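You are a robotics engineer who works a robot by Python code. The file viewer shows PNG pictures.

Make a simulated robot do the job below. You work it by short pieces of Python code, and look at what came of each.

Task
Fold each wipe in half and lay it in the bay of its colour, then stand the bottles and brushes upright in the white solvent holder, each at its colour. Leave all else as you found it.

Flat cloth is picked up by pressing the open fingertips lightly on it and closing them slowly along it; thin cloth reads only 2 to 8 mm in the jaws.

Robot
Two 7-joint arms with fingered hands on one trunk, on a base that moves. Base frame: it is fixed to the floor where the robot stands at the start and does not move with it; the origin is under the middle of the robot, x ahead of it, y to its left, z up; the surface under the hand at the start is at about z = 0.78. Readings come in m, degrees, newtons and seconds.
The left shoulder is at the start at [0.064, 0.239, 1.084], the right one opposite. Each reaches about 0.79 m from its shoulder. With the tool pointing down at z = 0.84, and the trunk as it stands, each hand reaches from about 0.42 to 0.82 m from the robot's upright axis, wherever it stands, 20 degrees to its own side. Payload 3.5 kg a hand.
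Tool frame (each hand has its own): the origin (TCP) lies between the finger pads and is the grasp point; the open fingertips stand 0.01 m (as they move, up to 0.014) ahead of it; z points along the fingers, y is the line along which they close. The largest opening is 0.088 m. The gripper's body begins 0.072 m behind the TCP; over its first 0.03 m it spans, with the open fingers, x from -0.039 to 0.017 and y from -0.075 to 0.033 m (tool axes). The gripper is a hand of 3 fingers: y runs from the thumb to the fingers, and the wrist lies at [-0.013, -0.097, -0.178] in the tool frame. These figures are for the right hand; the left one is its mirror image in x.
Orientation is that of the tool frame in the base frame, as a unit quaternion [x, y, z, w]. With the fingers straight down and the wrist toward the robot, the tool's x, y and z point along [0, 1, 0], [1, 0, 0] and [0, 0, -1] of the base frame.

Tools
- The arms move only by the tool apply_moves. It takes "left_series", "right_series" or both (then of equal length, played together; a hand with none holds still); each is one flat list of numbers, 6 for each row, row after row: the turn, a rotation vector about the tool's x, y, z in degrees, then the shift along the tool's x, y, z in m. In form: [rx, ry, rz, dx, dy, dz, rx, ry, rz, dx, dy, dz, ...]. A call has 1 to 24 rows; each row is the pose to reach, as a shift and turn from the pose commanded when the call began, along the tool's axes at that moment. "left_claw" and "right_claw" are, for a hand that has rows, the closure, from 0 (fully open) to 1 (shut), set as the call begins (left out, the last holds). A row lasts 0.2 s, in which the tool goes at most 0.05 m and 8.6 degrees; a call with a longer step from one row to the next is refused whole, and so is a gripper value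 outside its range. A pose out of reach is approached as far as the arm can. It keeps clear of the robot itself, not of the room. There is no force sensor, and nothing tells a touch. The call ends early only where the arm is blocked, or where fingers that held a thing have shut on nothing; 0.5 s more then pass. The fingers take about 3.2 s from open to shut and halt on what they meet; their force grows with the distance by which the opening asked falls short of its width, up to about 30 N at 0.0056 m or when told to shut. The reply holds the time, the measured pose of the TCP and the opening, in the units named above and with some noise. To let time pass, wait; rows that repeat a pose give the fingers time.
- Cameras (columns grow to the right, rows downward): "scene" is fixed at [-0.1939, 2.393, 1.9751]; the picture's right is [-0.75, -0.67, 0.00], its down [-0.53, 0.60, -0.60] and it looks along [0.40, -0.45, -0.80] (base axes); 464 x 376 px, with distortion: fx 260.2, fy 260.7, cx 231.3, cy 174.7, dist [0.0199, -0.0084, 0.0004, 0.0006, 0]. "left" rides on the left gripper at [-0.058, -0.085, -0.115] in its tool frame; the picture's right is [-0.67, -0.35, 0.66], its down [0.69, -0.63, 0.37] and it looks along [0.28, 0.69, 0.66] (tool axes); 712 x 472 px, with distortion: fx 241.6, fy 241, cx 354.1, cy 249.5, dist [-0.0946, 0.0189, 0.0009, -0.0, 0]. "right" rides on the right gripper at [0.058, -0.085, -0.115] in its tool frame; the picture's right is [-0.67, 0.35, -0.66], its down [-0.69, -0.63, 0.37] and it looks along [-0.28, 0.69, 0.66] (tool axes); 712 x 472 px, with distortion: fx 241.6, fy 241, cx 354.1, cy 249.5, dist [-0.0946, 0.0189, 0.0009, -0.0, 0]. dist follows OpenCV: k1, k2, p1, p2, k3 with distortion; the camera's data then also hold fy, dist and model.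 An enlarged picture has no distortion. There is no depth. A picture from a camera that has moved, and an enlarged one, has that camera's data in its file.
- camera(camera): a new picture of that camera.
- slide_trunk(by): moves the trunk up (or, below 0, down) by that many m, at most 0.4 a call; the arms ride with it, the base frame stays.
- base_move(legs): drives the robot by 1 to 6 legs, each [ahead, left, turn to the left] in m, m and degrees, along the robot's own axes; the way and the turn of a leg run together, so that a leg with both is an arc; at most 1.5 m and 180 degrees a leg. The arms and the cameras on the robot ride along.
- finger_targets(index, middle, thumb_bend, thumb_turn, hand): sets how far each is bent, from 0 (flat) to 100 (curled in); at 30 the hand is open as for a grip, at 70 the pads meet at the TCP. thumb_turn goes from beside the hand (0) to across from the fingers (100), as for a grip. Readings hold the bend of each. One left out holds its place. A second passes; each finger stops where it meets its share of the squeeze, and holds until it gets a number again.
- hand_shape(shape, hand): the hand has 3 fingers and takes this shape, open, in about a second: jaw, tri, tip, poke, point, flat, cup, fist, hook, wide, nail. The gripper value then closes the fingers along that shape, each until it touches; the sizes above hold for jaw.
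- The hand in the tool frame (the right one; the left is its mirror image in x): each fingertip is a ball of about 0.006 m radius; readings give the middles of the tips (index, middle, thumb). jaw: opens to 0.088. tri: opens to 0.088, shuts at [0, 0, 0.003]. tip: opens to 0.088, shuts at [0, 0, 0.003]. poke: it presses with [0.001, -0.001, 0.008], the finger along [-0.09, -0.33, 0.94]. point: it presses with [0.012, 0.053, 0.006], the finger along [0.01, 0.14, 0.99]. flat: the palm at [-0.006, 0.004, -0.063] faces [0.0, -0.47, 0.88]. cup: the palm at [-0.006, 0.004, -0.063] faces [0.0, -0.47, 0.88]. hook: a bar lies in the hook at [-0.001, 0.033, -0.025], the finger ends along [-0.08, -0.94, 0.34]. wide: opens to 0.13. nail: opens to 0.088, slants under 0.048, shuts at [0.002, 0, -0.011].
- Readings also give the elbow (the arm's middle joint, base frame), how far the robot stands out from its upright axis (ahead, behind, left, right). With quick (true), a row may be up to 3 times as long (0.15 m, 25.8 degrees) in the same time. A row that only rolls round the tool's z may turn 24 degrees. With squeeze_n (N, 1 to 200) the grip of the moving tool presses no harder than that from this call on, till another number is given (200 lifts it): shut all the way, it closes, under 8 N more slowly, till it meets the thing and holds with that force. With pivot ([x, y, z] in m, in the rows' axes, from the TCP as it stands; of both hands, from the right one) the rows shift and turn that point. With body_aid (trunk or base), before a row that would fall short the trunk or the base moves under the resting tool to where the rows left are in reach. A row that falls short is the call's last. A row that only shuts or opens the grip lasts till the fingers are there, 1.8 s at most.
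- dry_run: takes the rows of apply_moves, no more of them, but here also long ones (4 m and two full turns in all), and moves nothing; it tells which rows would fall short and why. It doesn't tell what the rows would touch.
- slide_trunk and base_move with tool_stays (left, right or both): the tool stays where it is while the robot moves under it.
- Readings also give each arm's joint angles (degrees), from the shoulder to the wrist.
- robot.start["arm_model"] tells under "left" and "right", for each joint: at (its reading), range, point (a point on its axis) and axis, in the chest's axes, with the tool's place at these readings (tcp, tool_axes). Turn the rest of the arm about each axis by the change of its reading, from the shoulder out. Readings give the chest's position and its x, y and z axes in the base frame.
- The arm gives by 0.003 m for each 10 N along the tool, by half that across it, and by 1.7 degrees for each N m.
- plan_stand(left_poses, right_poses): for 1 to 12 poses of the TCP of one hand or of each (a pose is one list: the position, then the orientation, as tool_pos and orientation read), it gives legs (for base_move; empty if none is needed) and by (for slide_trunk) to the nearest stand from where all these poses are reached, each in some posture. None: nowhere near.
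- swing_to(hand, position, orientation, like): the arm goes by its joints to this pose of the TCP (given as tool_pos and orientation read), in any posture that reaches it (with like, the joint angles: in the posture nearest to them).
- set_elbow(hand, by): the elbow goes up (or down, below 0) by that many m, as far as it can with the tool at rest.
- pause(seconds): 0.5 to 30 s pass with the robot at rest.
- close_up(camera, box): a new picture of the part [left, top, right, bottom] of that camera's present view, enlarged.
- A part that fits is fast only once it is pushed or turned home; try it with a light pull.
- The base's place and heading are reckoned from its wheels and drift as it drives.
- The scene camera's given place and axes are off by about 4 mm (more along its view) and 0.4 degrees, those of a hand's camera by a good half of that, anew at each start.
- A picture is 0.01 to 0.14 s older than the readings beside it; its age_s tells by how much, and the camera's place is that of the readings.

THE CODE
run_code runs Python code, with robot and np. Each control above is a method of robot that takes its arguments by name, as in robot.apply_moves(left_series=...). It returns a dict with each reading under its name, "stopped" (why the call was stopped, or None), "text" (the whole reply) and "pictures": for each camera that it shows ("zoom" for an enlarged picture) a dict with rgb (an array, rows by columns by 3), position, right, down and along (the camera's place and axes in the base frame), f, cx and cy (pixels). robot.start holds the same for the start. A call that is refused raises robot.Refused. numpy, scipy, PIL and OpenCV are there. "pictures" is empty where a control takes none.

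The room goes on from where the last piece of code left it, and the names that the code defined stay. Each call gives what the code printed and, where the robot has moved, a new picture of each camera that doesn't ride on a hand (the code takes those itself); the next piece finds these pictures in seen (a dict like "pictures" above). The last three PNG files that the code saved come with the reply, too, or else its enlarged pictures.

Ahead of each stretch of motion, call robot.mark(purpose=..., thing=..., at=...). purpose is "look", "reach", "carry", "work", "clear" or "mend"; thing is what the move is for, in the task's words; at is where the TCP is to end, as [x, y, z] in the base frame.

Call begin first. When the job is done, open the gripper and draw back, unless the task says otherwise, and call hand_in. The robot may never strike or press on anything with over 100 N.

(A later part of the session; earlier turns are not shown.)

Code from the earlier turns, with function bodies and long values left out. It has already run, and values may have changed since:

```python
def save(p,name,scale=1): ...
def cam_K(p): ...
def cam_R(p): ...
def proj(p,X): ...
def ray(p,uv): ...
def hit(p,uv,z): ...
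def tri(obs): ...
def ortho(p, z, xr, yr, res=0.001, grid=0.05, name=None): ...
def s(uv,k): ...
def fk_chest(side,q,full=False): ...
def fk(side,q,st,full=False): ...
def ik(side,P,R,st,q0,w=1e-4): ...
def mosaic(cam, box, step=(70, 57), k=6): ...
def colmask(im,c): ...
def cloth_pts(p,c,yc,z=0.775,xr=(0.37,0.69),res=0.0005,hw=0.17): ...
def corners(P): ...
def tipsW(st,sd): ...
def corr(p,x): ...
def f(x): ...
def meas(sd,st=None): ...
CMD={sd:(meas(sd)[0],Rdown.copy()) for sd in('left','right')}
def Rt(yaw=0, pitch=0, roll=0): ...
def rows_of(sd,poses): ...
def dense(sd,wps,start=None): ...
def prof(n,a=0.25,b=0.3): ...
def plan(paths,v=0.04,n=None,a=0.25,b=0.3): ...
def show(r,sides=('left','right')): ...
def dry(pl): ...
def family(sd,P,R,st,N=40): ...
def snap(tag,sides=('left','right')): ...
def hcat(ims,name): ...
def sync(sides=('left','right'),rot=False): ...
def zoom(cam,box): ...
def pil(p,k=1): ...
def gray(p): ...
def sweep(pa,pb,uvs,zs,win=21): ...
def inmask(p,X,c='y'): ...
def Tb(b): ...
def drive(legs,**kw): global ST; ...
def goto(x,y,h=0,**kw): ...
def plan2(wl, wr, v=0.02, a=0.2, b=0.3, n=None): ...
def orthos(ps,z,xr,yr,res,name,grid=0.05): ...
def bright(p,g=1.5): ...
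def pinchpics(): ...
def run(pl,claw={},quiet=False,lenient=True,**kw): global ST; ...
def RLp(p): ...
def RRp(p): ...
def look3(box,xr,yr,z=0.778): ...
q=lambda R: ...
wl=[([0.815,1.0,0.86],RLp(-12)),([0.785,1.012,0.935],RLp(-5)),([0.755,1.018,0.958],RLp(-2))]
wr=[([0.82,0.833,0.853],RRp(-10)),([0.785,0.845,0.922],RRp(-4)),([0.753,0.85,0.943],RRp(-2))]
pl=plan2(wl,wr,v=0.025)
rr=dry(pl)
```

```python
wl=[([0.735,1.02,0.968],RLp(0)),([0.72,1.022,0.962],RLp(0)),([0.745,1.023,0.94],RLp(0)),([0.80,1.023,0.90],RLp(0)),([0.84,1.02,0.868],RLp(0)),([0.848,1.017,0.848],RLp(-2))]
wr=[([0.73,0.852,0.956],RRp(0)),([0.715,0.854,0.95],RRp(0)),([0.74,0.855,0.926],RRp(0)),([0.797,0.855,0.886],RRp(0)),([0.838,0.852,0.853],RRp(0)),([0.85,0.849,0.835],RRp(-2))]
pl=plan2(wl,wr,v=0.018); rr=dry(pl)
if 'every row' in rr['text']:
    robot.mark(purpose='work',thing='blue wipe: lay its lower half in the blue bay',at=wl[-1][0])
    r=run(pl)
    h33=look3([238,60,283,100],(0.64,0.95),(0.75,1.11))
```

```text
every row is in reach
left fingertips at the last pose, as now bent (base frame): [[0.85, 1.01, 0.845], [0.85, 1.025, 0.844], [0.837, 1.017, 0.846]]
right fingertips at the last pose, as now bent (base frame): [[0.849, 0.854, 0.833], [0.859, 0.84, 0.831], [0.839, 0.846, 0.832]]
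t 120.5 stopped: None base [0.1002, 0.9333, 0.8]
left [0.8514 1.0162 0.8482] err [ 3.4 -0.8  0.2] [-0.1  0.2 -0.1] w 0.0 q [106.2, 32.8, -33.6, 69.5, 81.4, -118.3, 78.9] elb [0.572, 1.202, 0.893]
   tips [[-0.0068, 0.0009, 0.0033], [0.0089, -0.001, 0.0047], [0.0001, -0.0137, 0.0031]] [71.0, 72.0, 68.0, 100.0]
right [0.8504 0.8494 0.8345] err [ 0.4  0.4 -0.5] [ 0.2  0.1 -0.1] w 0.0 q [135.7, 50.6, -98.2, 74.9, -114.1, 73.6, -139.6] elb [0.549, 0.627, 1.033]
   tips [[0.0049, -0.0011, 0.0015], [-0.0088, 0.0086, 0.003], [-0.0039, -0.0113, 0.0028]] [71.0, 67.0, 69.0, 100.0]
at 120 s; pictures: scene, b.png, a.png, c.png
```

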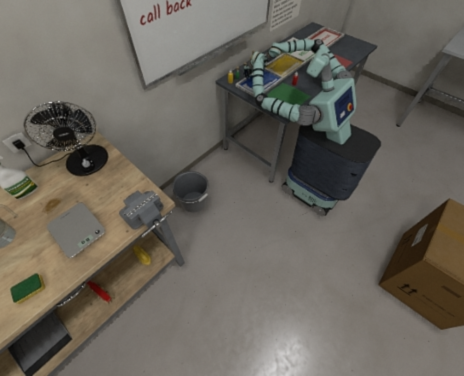

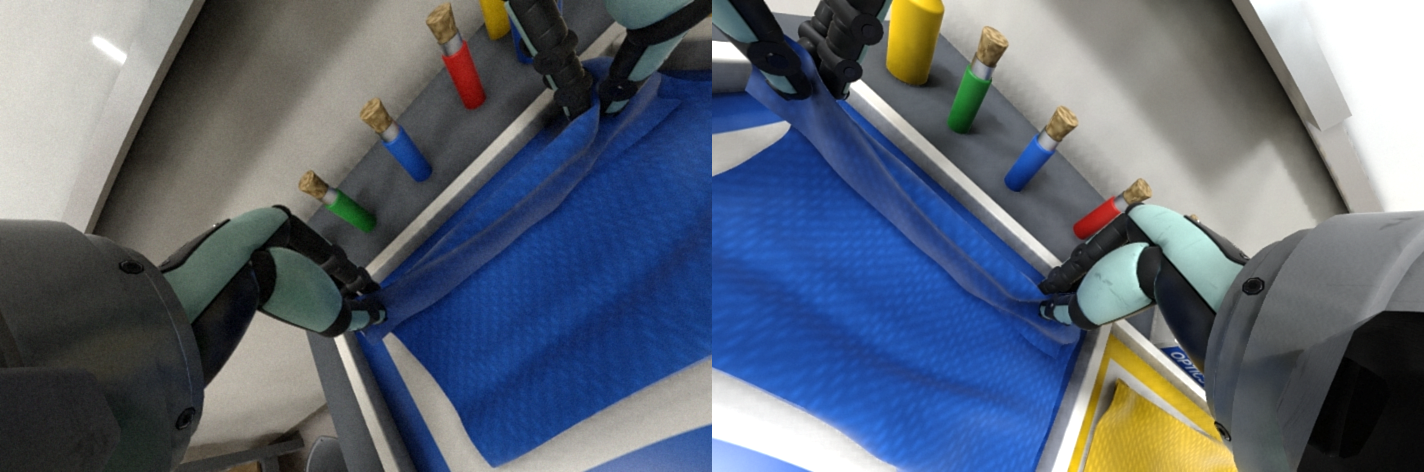

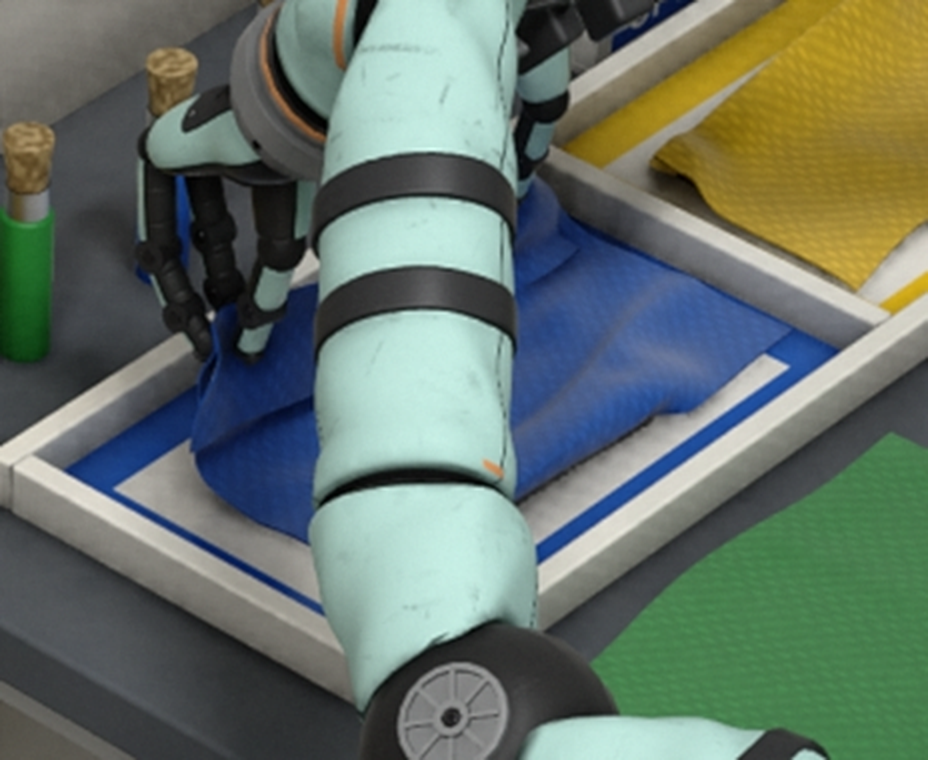

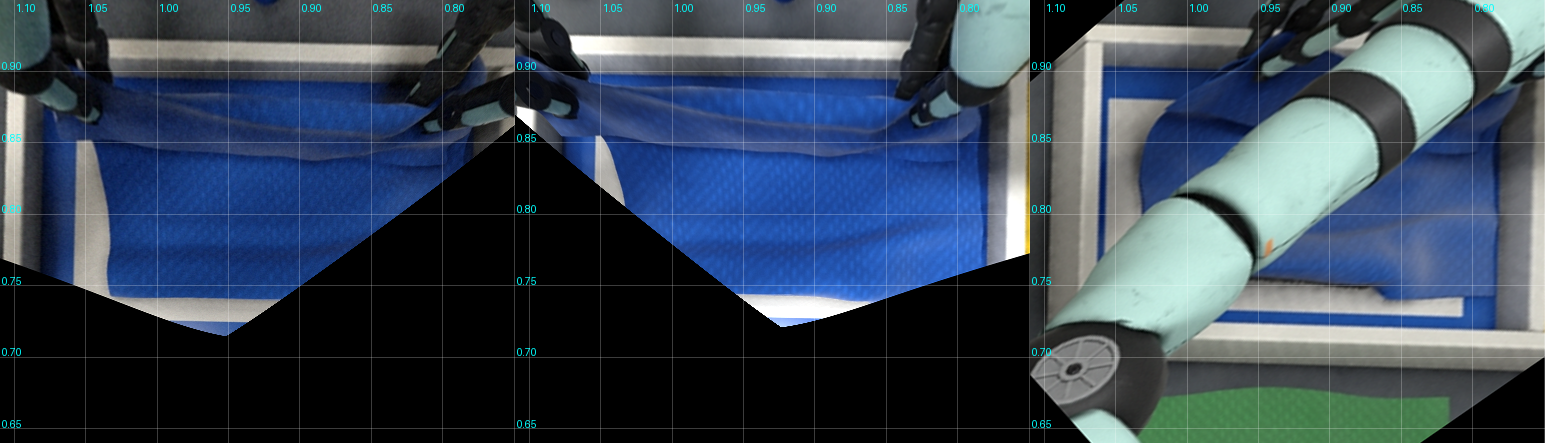

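```python
save(bright(zoom('left',[420,320,712,472]),1.6),'a.png',1.6)
save(bright(zoom('right',[0,330,230,472]),1.4),'b.png',1.6)
save(bright(zoom('scene',[260,72,280,90]),1.8),'c.png',1.6)
```

```text
at 120 s; pictures: a.png, b.png, c.png
```

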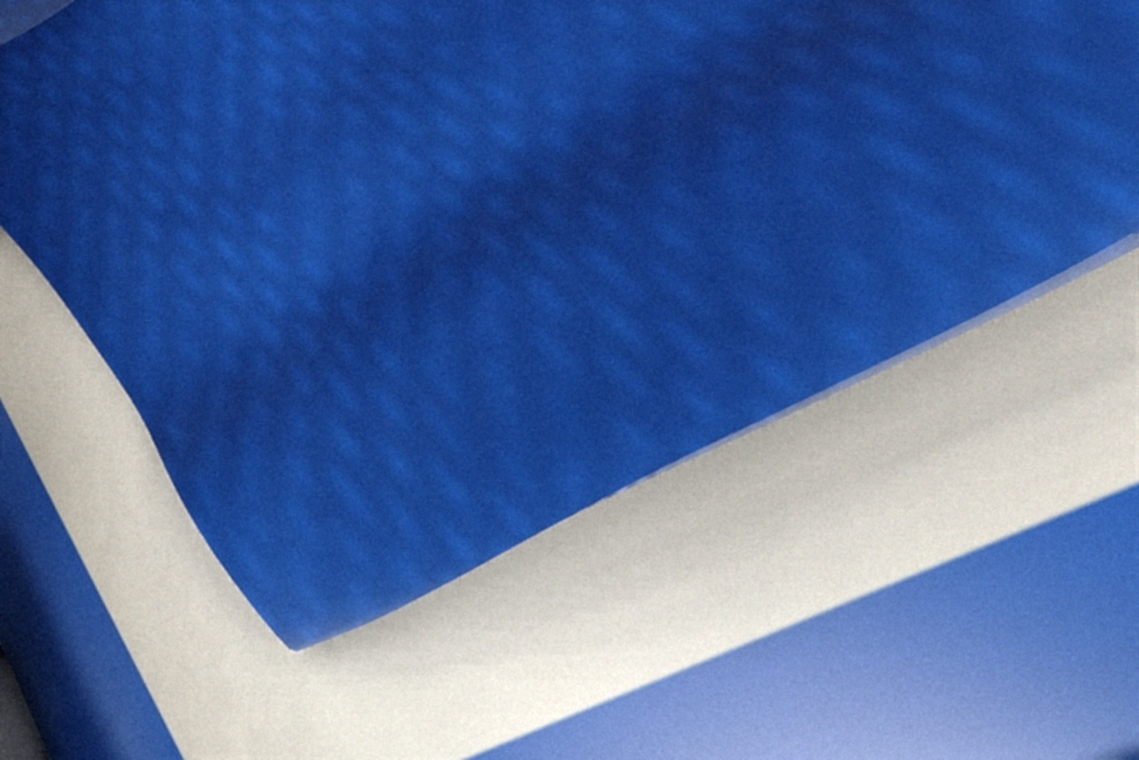

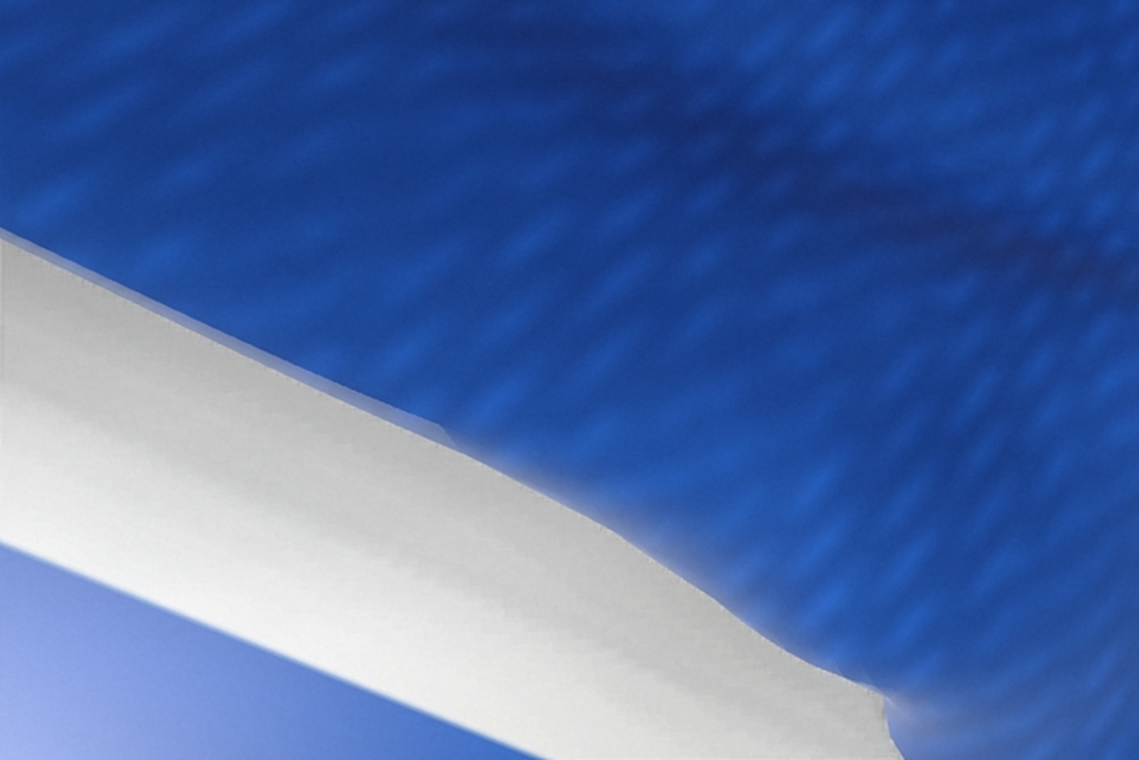

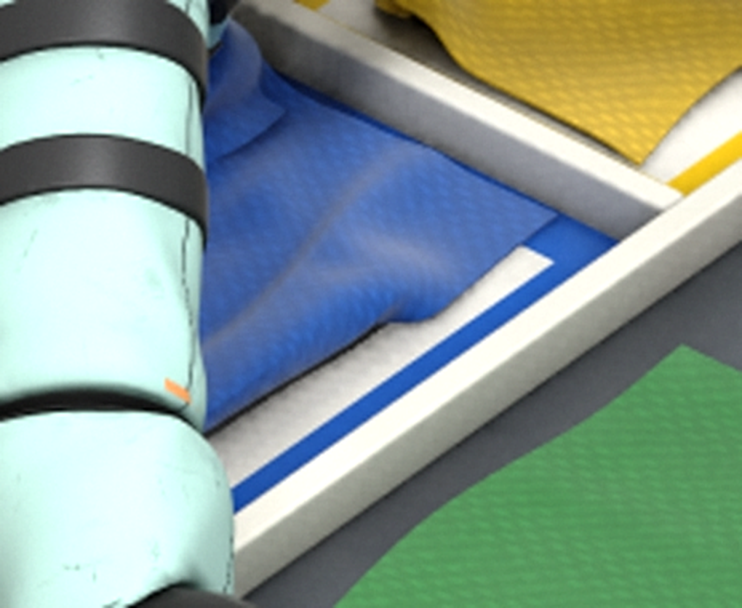

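```python
wl=[([0.836,1.011,0.835],RLp(-3)),([0.816,1.006,0.824],RLp(-5)),([0.793,1.002,0.815],RLp(-6))]
wr=[([0.843,0.844,0.825],RRp(-3)),([0.832,0.838,0.818],RRp(-5)),([0.818,0.834,0.812],RRp(-6))]
pl=plan2(wl,wr,v=0.013); rr=dry(pl)
if 'every row' in rr['text']:
    robot.mark(purpose='work',thing='blue wipe: fold the upper half back over the lower',at=wl[-1][0])
    r=run(pl)
    h34=look3([238,60,283,100],(0.64,0.95),(0.75,1.11))
```

```text
every row is in reach
left fingertips at the last pose, as now bent (base frame): [[0.795, 0.995, 0.813], [0.794, 1.01, 0.812], [0.781, 1.002, 0.814]]
right fingertips at the last pose, as now bent (base frame): [[0.816, 0.839, 0.81], [0.827, 0.825, 0.808], [0.807, 0.831, 0.81]]
t 122.3 stopped: None base [0.1002, 0.9333, 0.8]
left [0.7957 1.0008 0.8156] err [ 2.7 -1.2  0.6] [ 0.   0.6 -0.1] w 0.0 q [101.0, 34.8, -36.2, 83.6, 91.9, -128.7, 94.9] elb [0.567, 1.2189, 0.868]
   tips [[-0.0068, 0.0009, 0.0033], [0.0089, -0.001, 0.0047], [0.0001, -0.0137, 0.0031]] [71.0, 72.0, 68.0, 100.0]
right [0.8192 0.8342 0.812 ] err [ 1.2  0.2 -0. ] [ 0.   0.4 -0. ] w 0.0 q [134.8, 55.2, -98.8, 83.0, -113.4, 74.7, -138.1] elb [0.542, 0.603, 1.031]
   tips [[0.0049, -0.0011, 0.0015], [-0.0088, 0.0086, 0.003], [-0.0039, -0.0113, 0.0028]] [71.0, 67.0, 69.0, 100.0]
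at 122 s; pictures: scene, b.png, a.png, c.png
```

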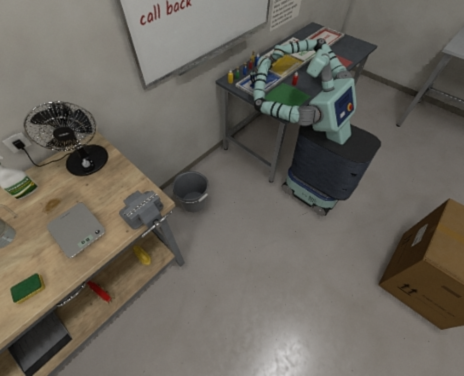

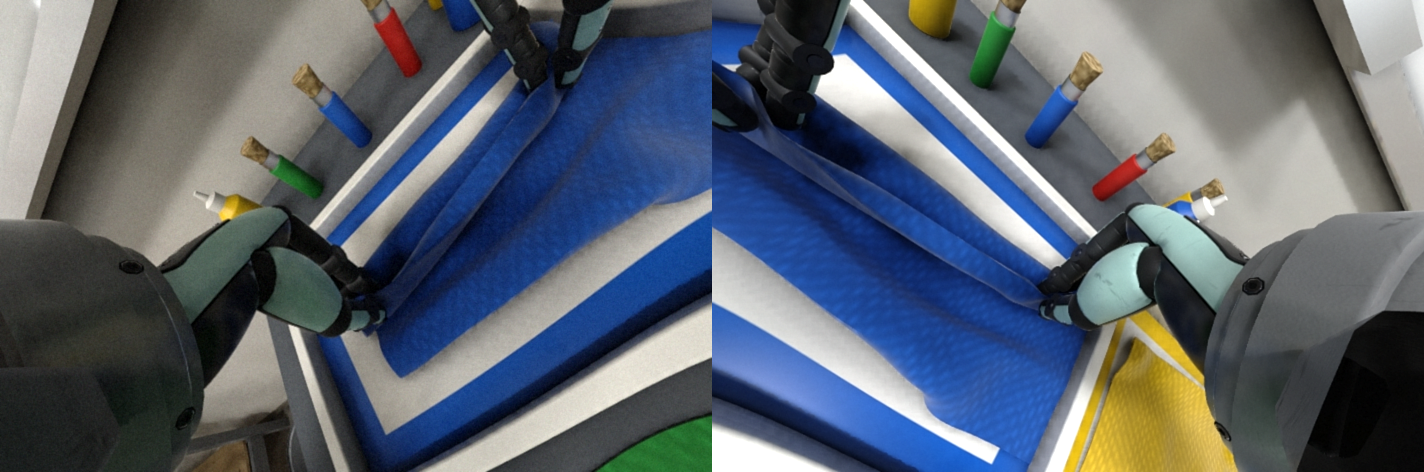

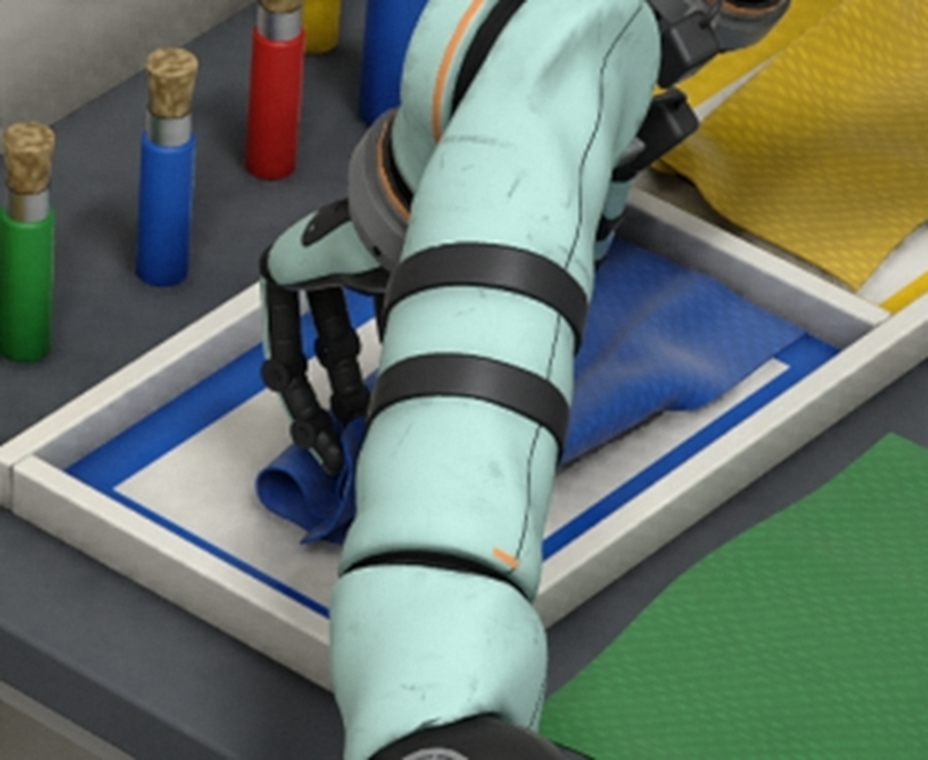

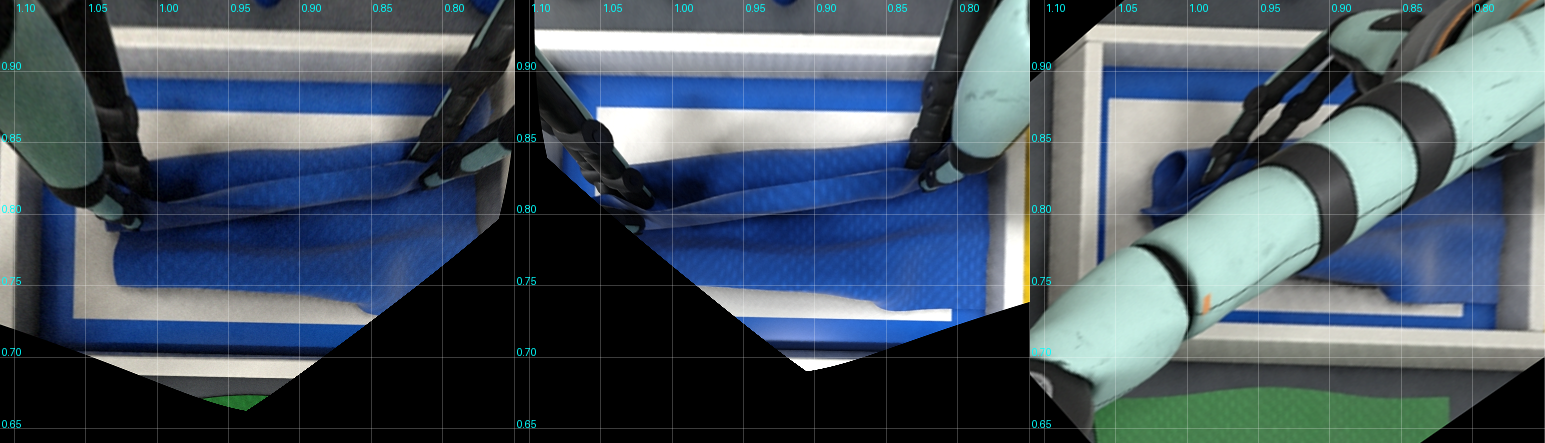

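```python
robot.mark(purpose='work',thing='blue wipe: even up the bend',at=[0.798,0.834,0.812])
r=run(plan({'right':[([0.798,0.834,0.812],None)]},v=0.01),quiet=True)
robot.mark(purpose='mend',thing='blue wipe: let go and move to its bend',at=[0.815,1.0,0.84])
r=run({sd:[CMD[sd]] for sd in CMD},claw={'left':0.55,'right':0.55},quiet=True)
r=run(plan2([([0.793,1.002,0.835],None),([0.81,1.0,0.85],RLp(2))],[([0.798,0.834,0.835],None),([0.815,0.825,0.85],RRp(2))],v=0.018))
h35=look3([238,60,283,100],(0.64,0.95),(0.75,1.11))
```

```text
t 125.7 stopped: None base [0.1002, 0.9333, 0.8]
left [0.8126 0.9991 0.8508] err [ 2.6 -0.9  0.8] [-0.1  0.4 -0.2] w 0.0381 q [102.9, 35.1, -35.1, 84.7, 84.5, -124.5, 91.5] elb [0.569, 1.218, 0.879]
   tips [[-0.0058, 0.0257, 0.0035], [0.0096, 0.0263, 0.0036], [0.0001, -0.0264, 0.0029]] [52.0, 52.0, 52.0, 100.0]
right [0.8152 0.825  0.8499] err [ 0.2  0.  -0.1] [-0.   0.4  0. ] w 0.0378 q [138.9, 60.0, -99.1, 90.9, -120.5, 74.2, -131.5] elb [0.525, 0.584, 1.049]
   tips [[0.0049, 0.0256, 0.0045], [-0.009, 0.0263, 0.0026], [0.0001, -0.0272, 0.0034]] [52.0, 52.0, 53.0, 100.0]
at 126 s; pictures: scene, b.png, a.png, c.png
```

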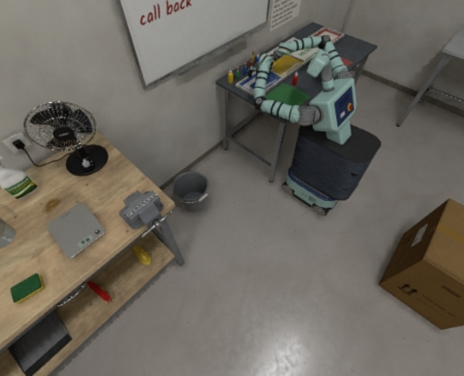

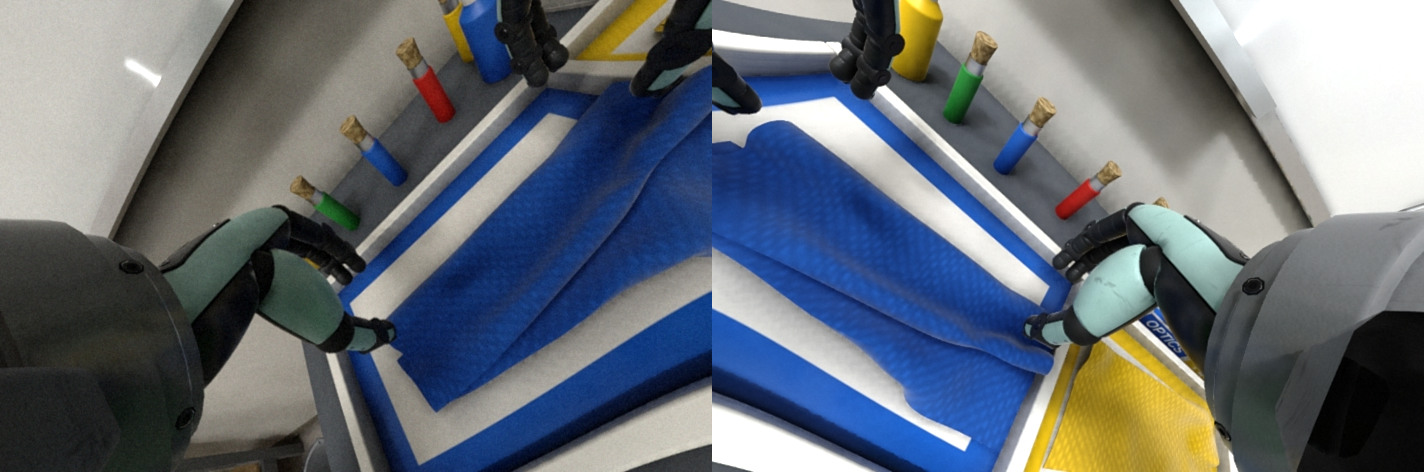

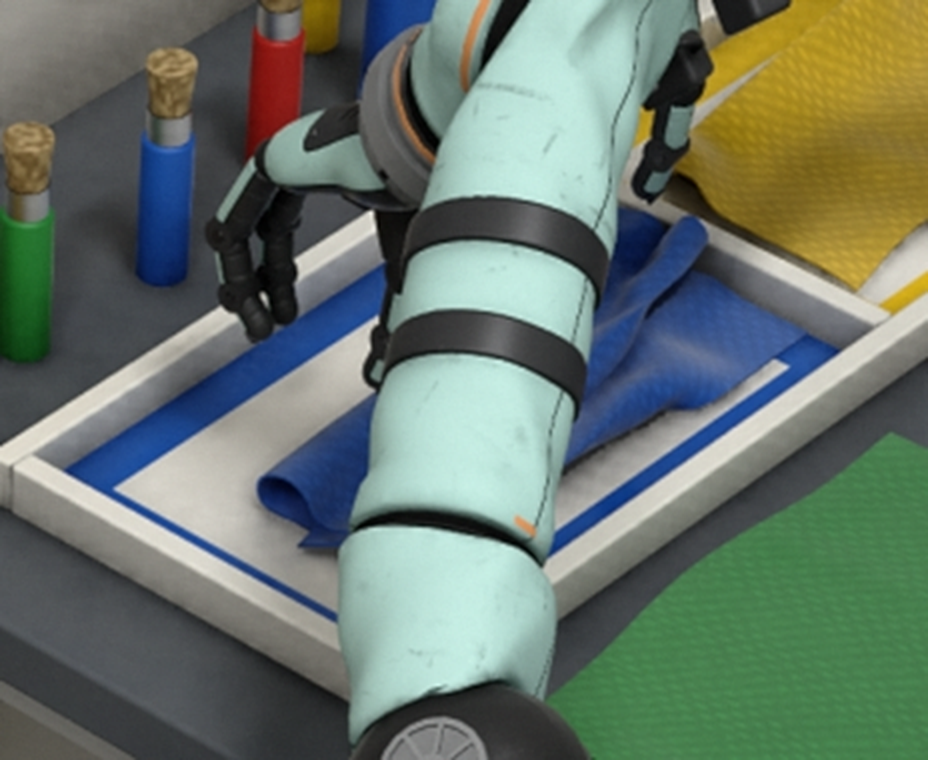

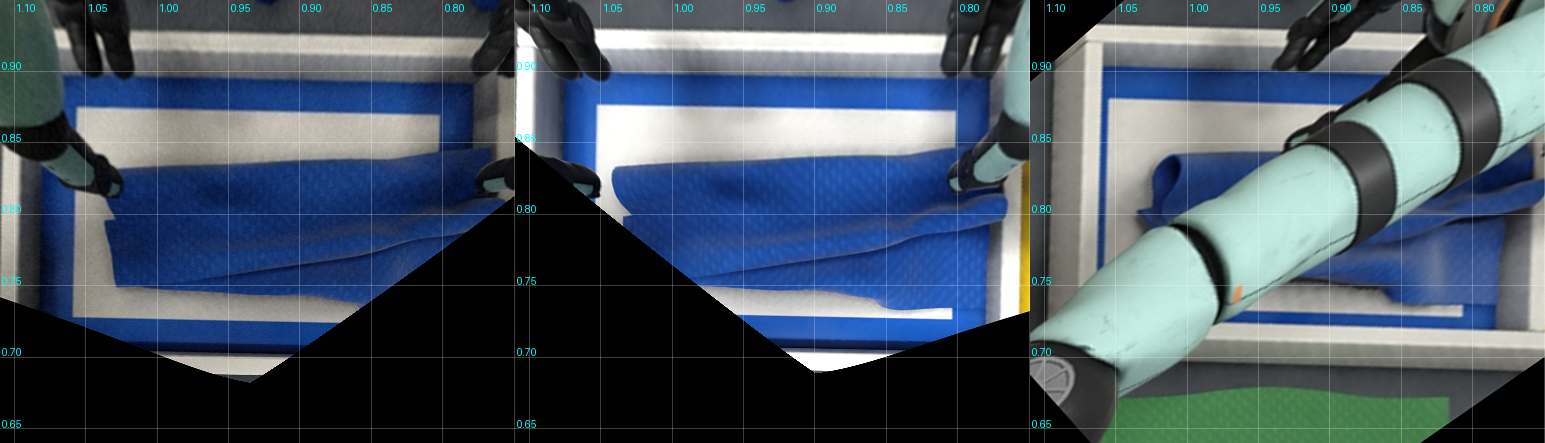

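```python
sync(rot=False)
RL=Rt(2,-4,0);RR=Rt(3,-4,2)
wl=[([0.814,0.998,0.825],RL),([0.814,0.998,0.7935],RL)]
wr=[([0.824,0.823,0.825],RR),([0.824,0.823,0.7935],RR)]
robot.mark(purpose='mend',thing='blue wipe: take it by its bend',at=wl[-1][0])
r=run(plan2(wl,wr,v=0.014,b=0.6),claw={'left':0.66,'right':0.66})
h36=pinchpics()
```

```text
t 128.0 stopped: None base [0.1002, 0.9333, 0.8]
left [0.8142 0.9977 0.7944] err [ 0.2 -0.3  0.9] [-0.2 -0.   0. ] w 0.0302 q [98.8, 32.2, -36.2, 80.9, 82.4, -123.7, 93.2] elb [0.566, 1.21, 0.853]
   tips [[-0.0045, 0.0196, 0.0027], [0.0093, 0.0214, 0.0037], [0.0013, -0.0224, 0.0023]] [57.0, 56.0, 55.0, 100.0]
right [0.8244 0.8232 0.794 ] err [0.4 0.2 0.5] [ 0.2  0.2 -0.2] w 0.0291 q [132.0, 57.1, -98.6, 85.0, -115.3, 69.6, -139.3] elb [0.541, 0.591, 1.02]
   tips [[0.0055, 0.0216, 0.0027], [-0.009, 0.0194, 0.0028], [0.0004, -0.0227, 0.0033]] [56.0, 57.0, 57.0, 100.0]
at 128 s; pictures: scene, b.png, a.png, c.png
```

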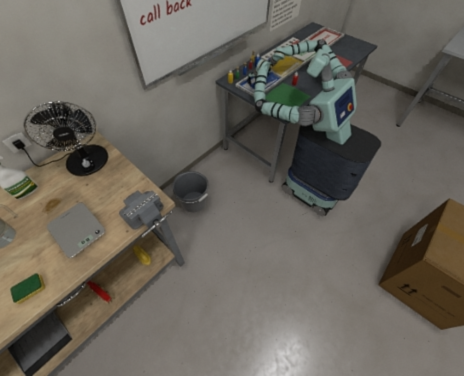

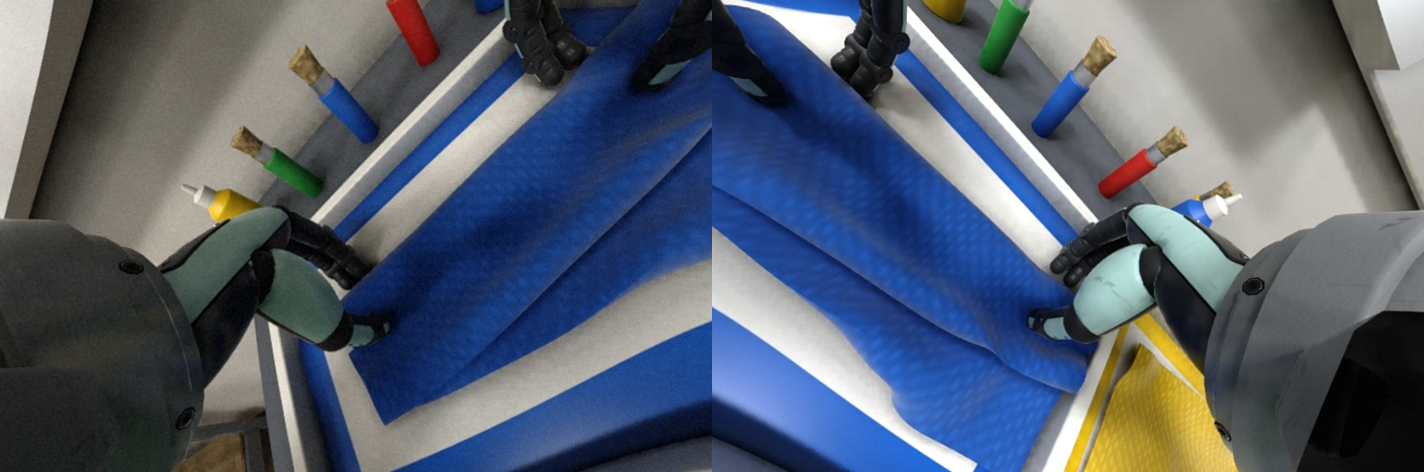

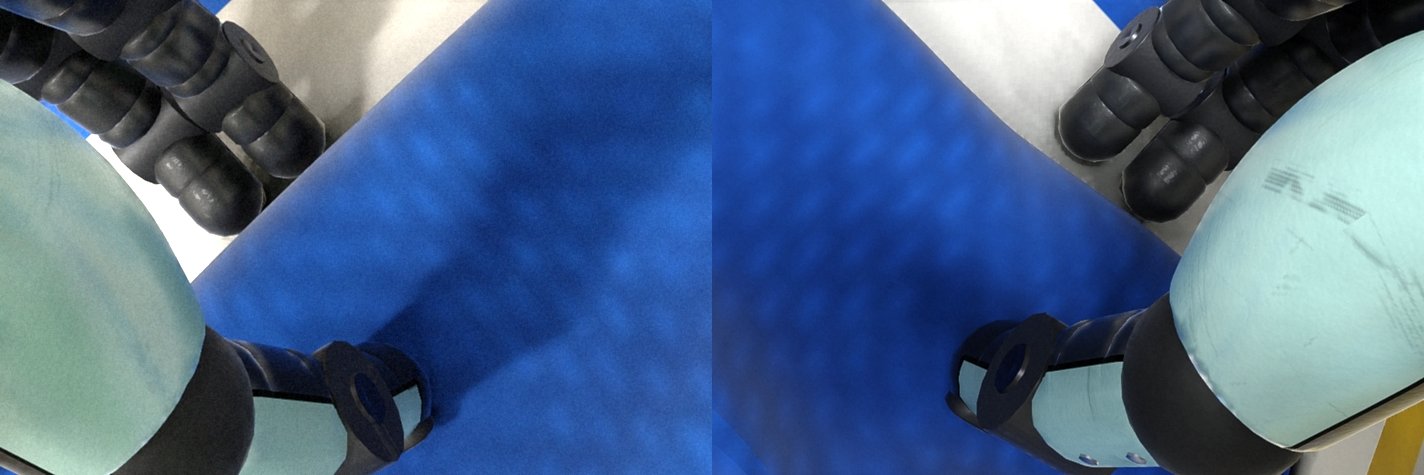

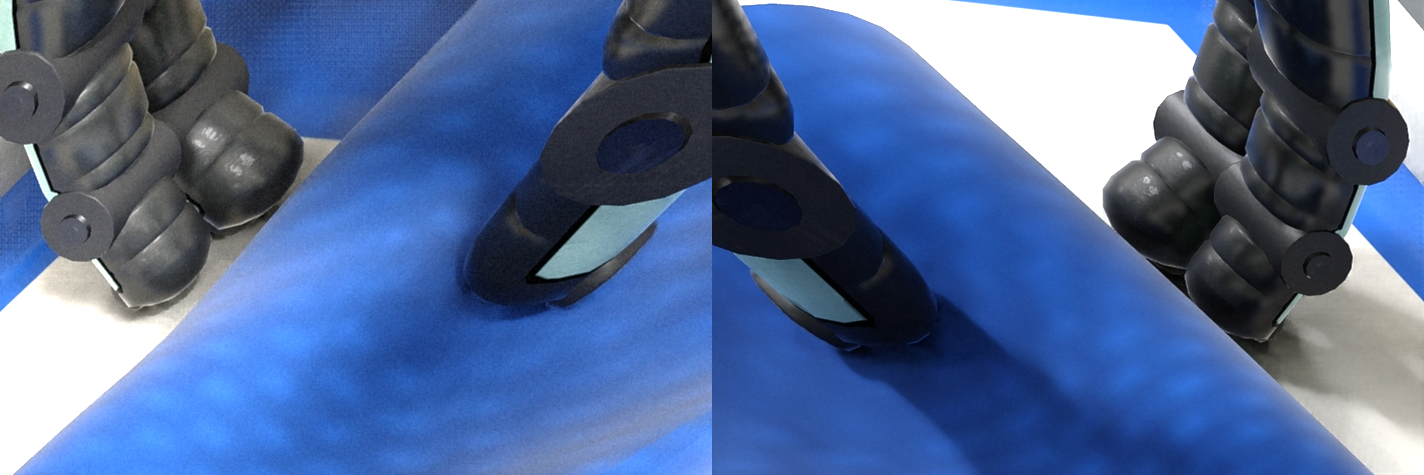

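```python
robot.mark(purpose='mend',thing='blue wipe: pinch its bend',at=[0.814,0.998,0.792])
r=run(plan2([([0.814,0.998,0.792],Rt(2,0,0))],[([0.823,0.823,0.792],Rt(3,0,2))],n=6,a=0,b=0),claw={'left':0.975,'right':0.975})
h37=pinchpics()
```

```text
t 129.8 stopped: None base [0.1002, 0.9333, 0.8]
left [0.8137 0.9978 0.7938] err [-0.3 -0.2  1.8] [-0.   0.5 -0.2] w 0.0025 q [97.4, 33.0, -36.7, 84.3, 78.7, -121.8, 93.3] elb [0.564, 1.216, 0.847]
   tips [[-0.0065, 0.0034, 0.0032], [0.0094, 0.0047, 0.0026], [-0.001, -0.0071, 0.0017]] [71.0, 71.0, 68.0, 100.0]
right [0.8228 0.8234 0.7937] err [-0.2  0.4  1.7] [ 0.2  0.  -0.3] w 0.0028 q [132.0, 58.7, -99.0, 89.5, -121.0, 67.5, -132.7] elb [0.538, 0.584, 1.02]
   tips [[0.0063, 0.0051, 0.003], [-0.0086, 0.0076, 0.0035], [-0.0001, -0.0075, 0.0021]] [70.0, 68.0, 69.0, 100.0]
at 130 s; pictures: scene, b.png, a.png, c.png
```

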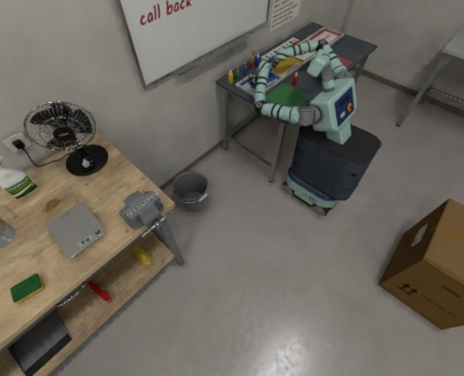

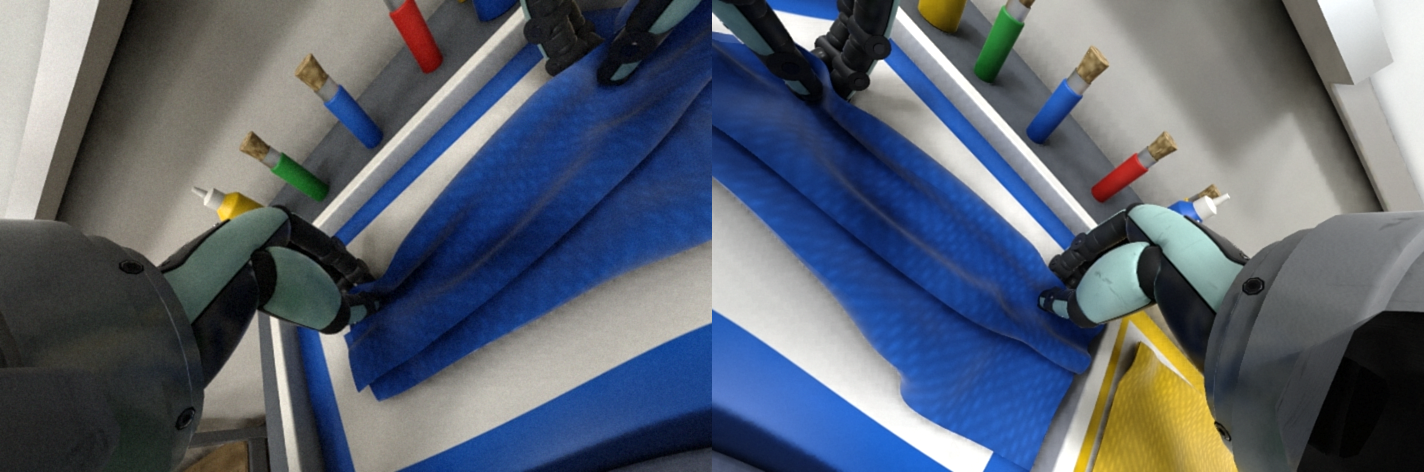

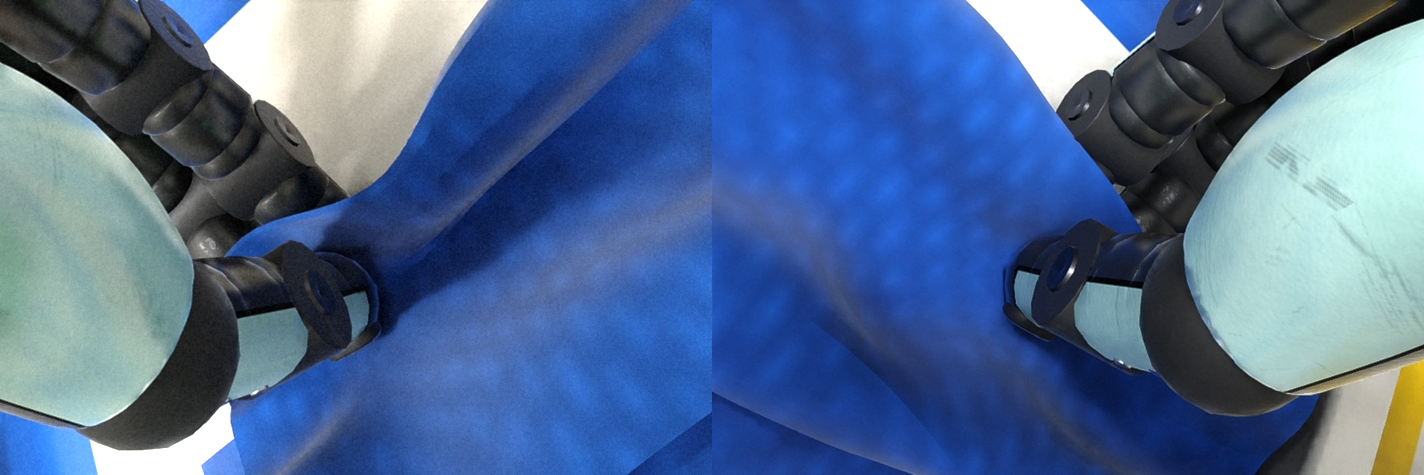

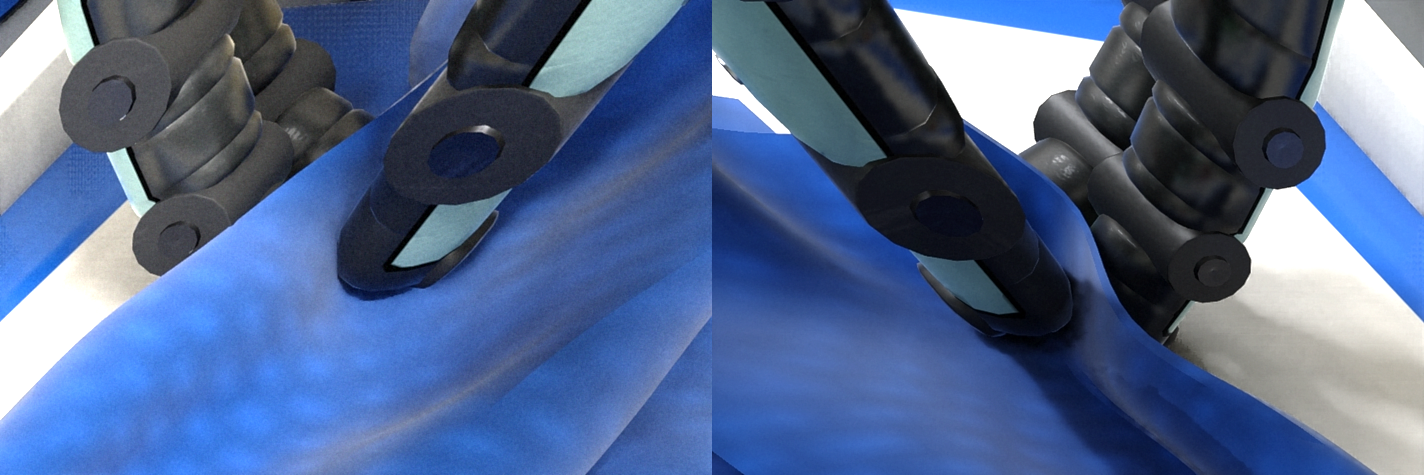

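```python
RL=Rt(-1.5,0,0);RR=Rt(-1.5,0,2)
wl=[([0.81,0.999,0.83],None),([0.775,1.01,0.915],RL),([0.70,1.018,0.95],RL),([0.665,1.02,0.945],RL)]
wr=[([0.818,0.824,0.83],None),([0.778,0.835,0.915],RR),([0.698,0.843,0.95],RR),([0.66,0.845,0.945],RR)]
pl=plan2(wl,wr,v=0.025,a=0.4); rr=dry(pl)
if 'every row' in rr['text']:
    robot.mark(purpose='work',thing='blue wipe: let the halves hang together',at=wl[-1][0])
    r=run(pl)
    h38=look3([245,55,295,105],(0.55,0.86),(0.75,1.11))
```

```text
every row is in reach
left fingertips at the last pose, as now bent (base frame): [[0.669, 1.016, 0.943], [0.67, 1.029, 0.943], [0.659, 1.021, 0.944]]
right fingertips at the last pose, as now bent (base frame): [[0.666, 0.852, 0.943], [0.668, 0.837, 0.942], [0.654, 0.845, 0.944]]
t 133.6 stopped: None base [0.1002, 0.9333, 0.8]
left [0.6654 1.0206 0.9456] err [0.4 0.6 0.6] [0.1 0.4 0.2] w 0.0 q [122.9, 56.5, -48.3, 110.8, 129.2, -138.7, 126.7] elb [0.536, 1.291, 0.999]
   tips [[-0.0046, 0.003, 0.0037], [0.0091, 0.003, 0.0033], [-0.0005, -0.009, 0.0025]] [70.0, 71.0, 69.0, 100.0]
right [0.6608 0.8456 0.9458] err [0.8 0.6 0.8] [-0.1  0.4 -0.3] w 0.0 q [154.3, 68.3, -90.0, 113.9, -118.4, 99.7, -129.5] elb [0.472, 0.557, 1.103]
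   tips [[0.0061, 0.0053, 0.004], [-0.0086, 0.0076, 0.0035], [-0.0009, -0.0085, 0.0033]] [70.0, 69.0, 70.0, 100.0]
at 134 s; pictures: scene, b.png, a.png, c.png
```

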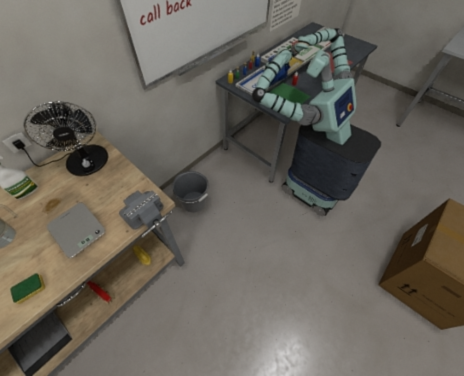

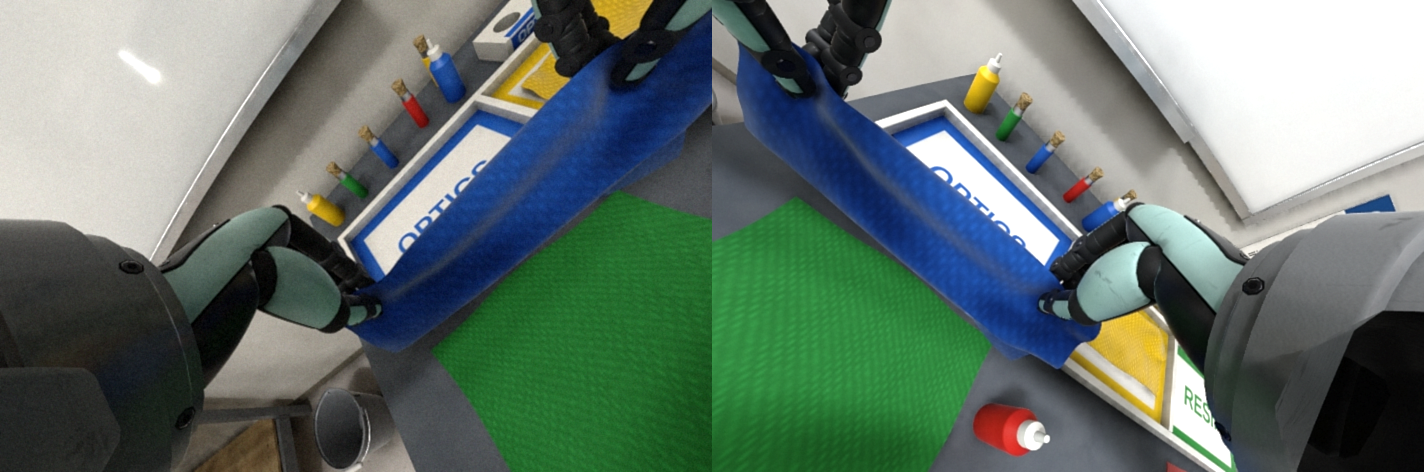

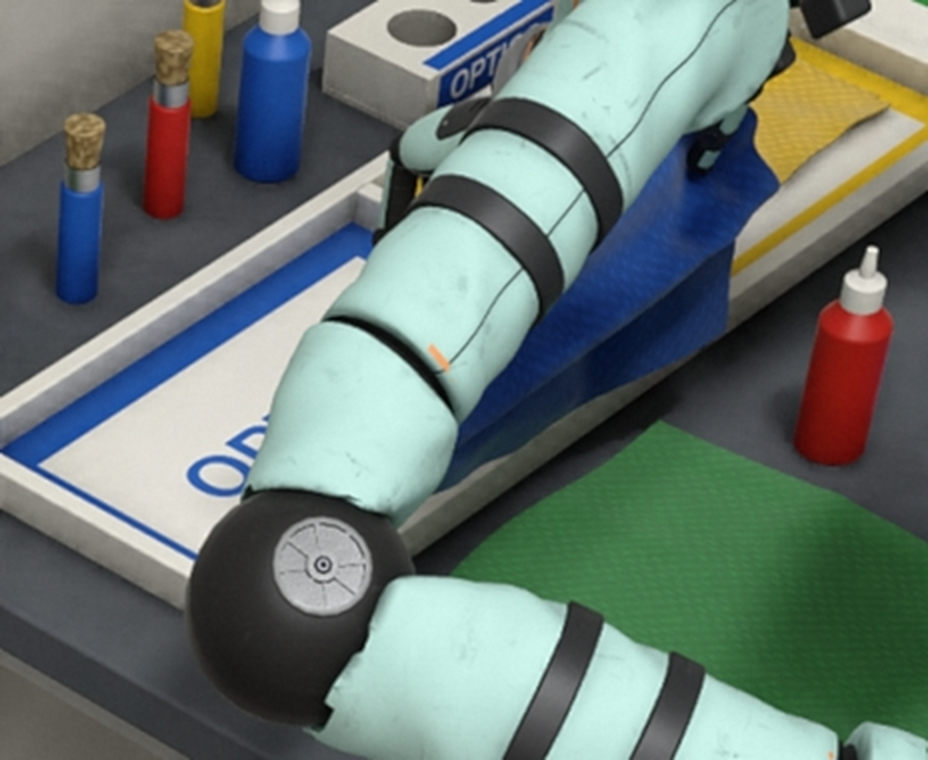

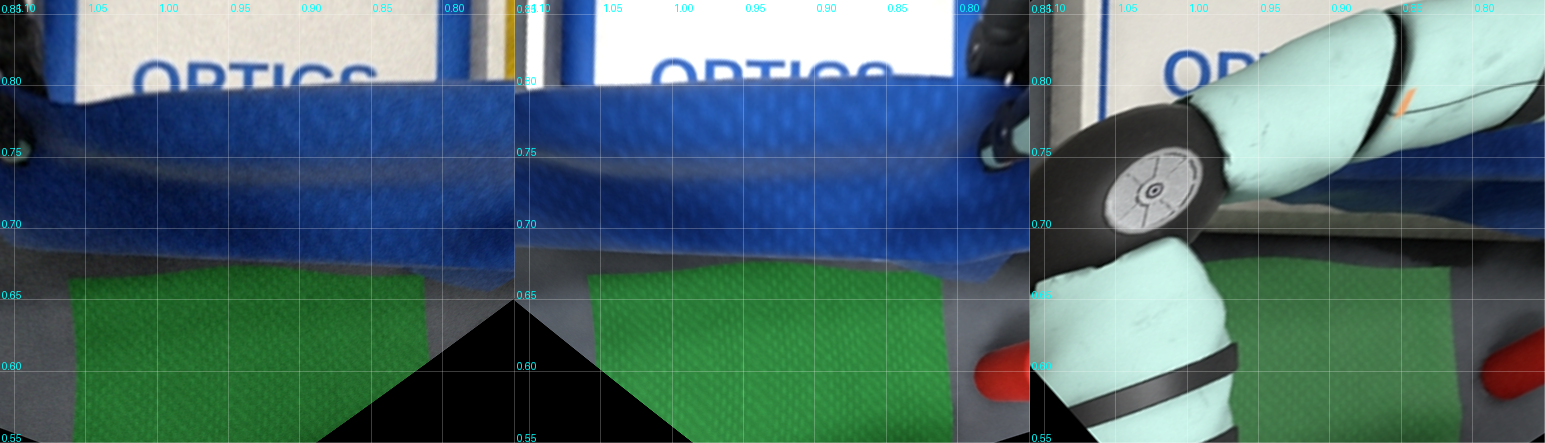

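```python
save(bright(zoom('left',[320,260,440,380]),1.8),'a.png',1.5)
save(bright(zoom('right',[270,270,410,390]),1.6),'b.png',1.5)
hcat([pil(bright(zoom('left',[560,20,712,200]),1.8)),pil(bright(zoom('right',[0,20,170,200]),1.6))],'c.png')
```

```text
at 134 s; pictures: a.png, b.png, c.png
```

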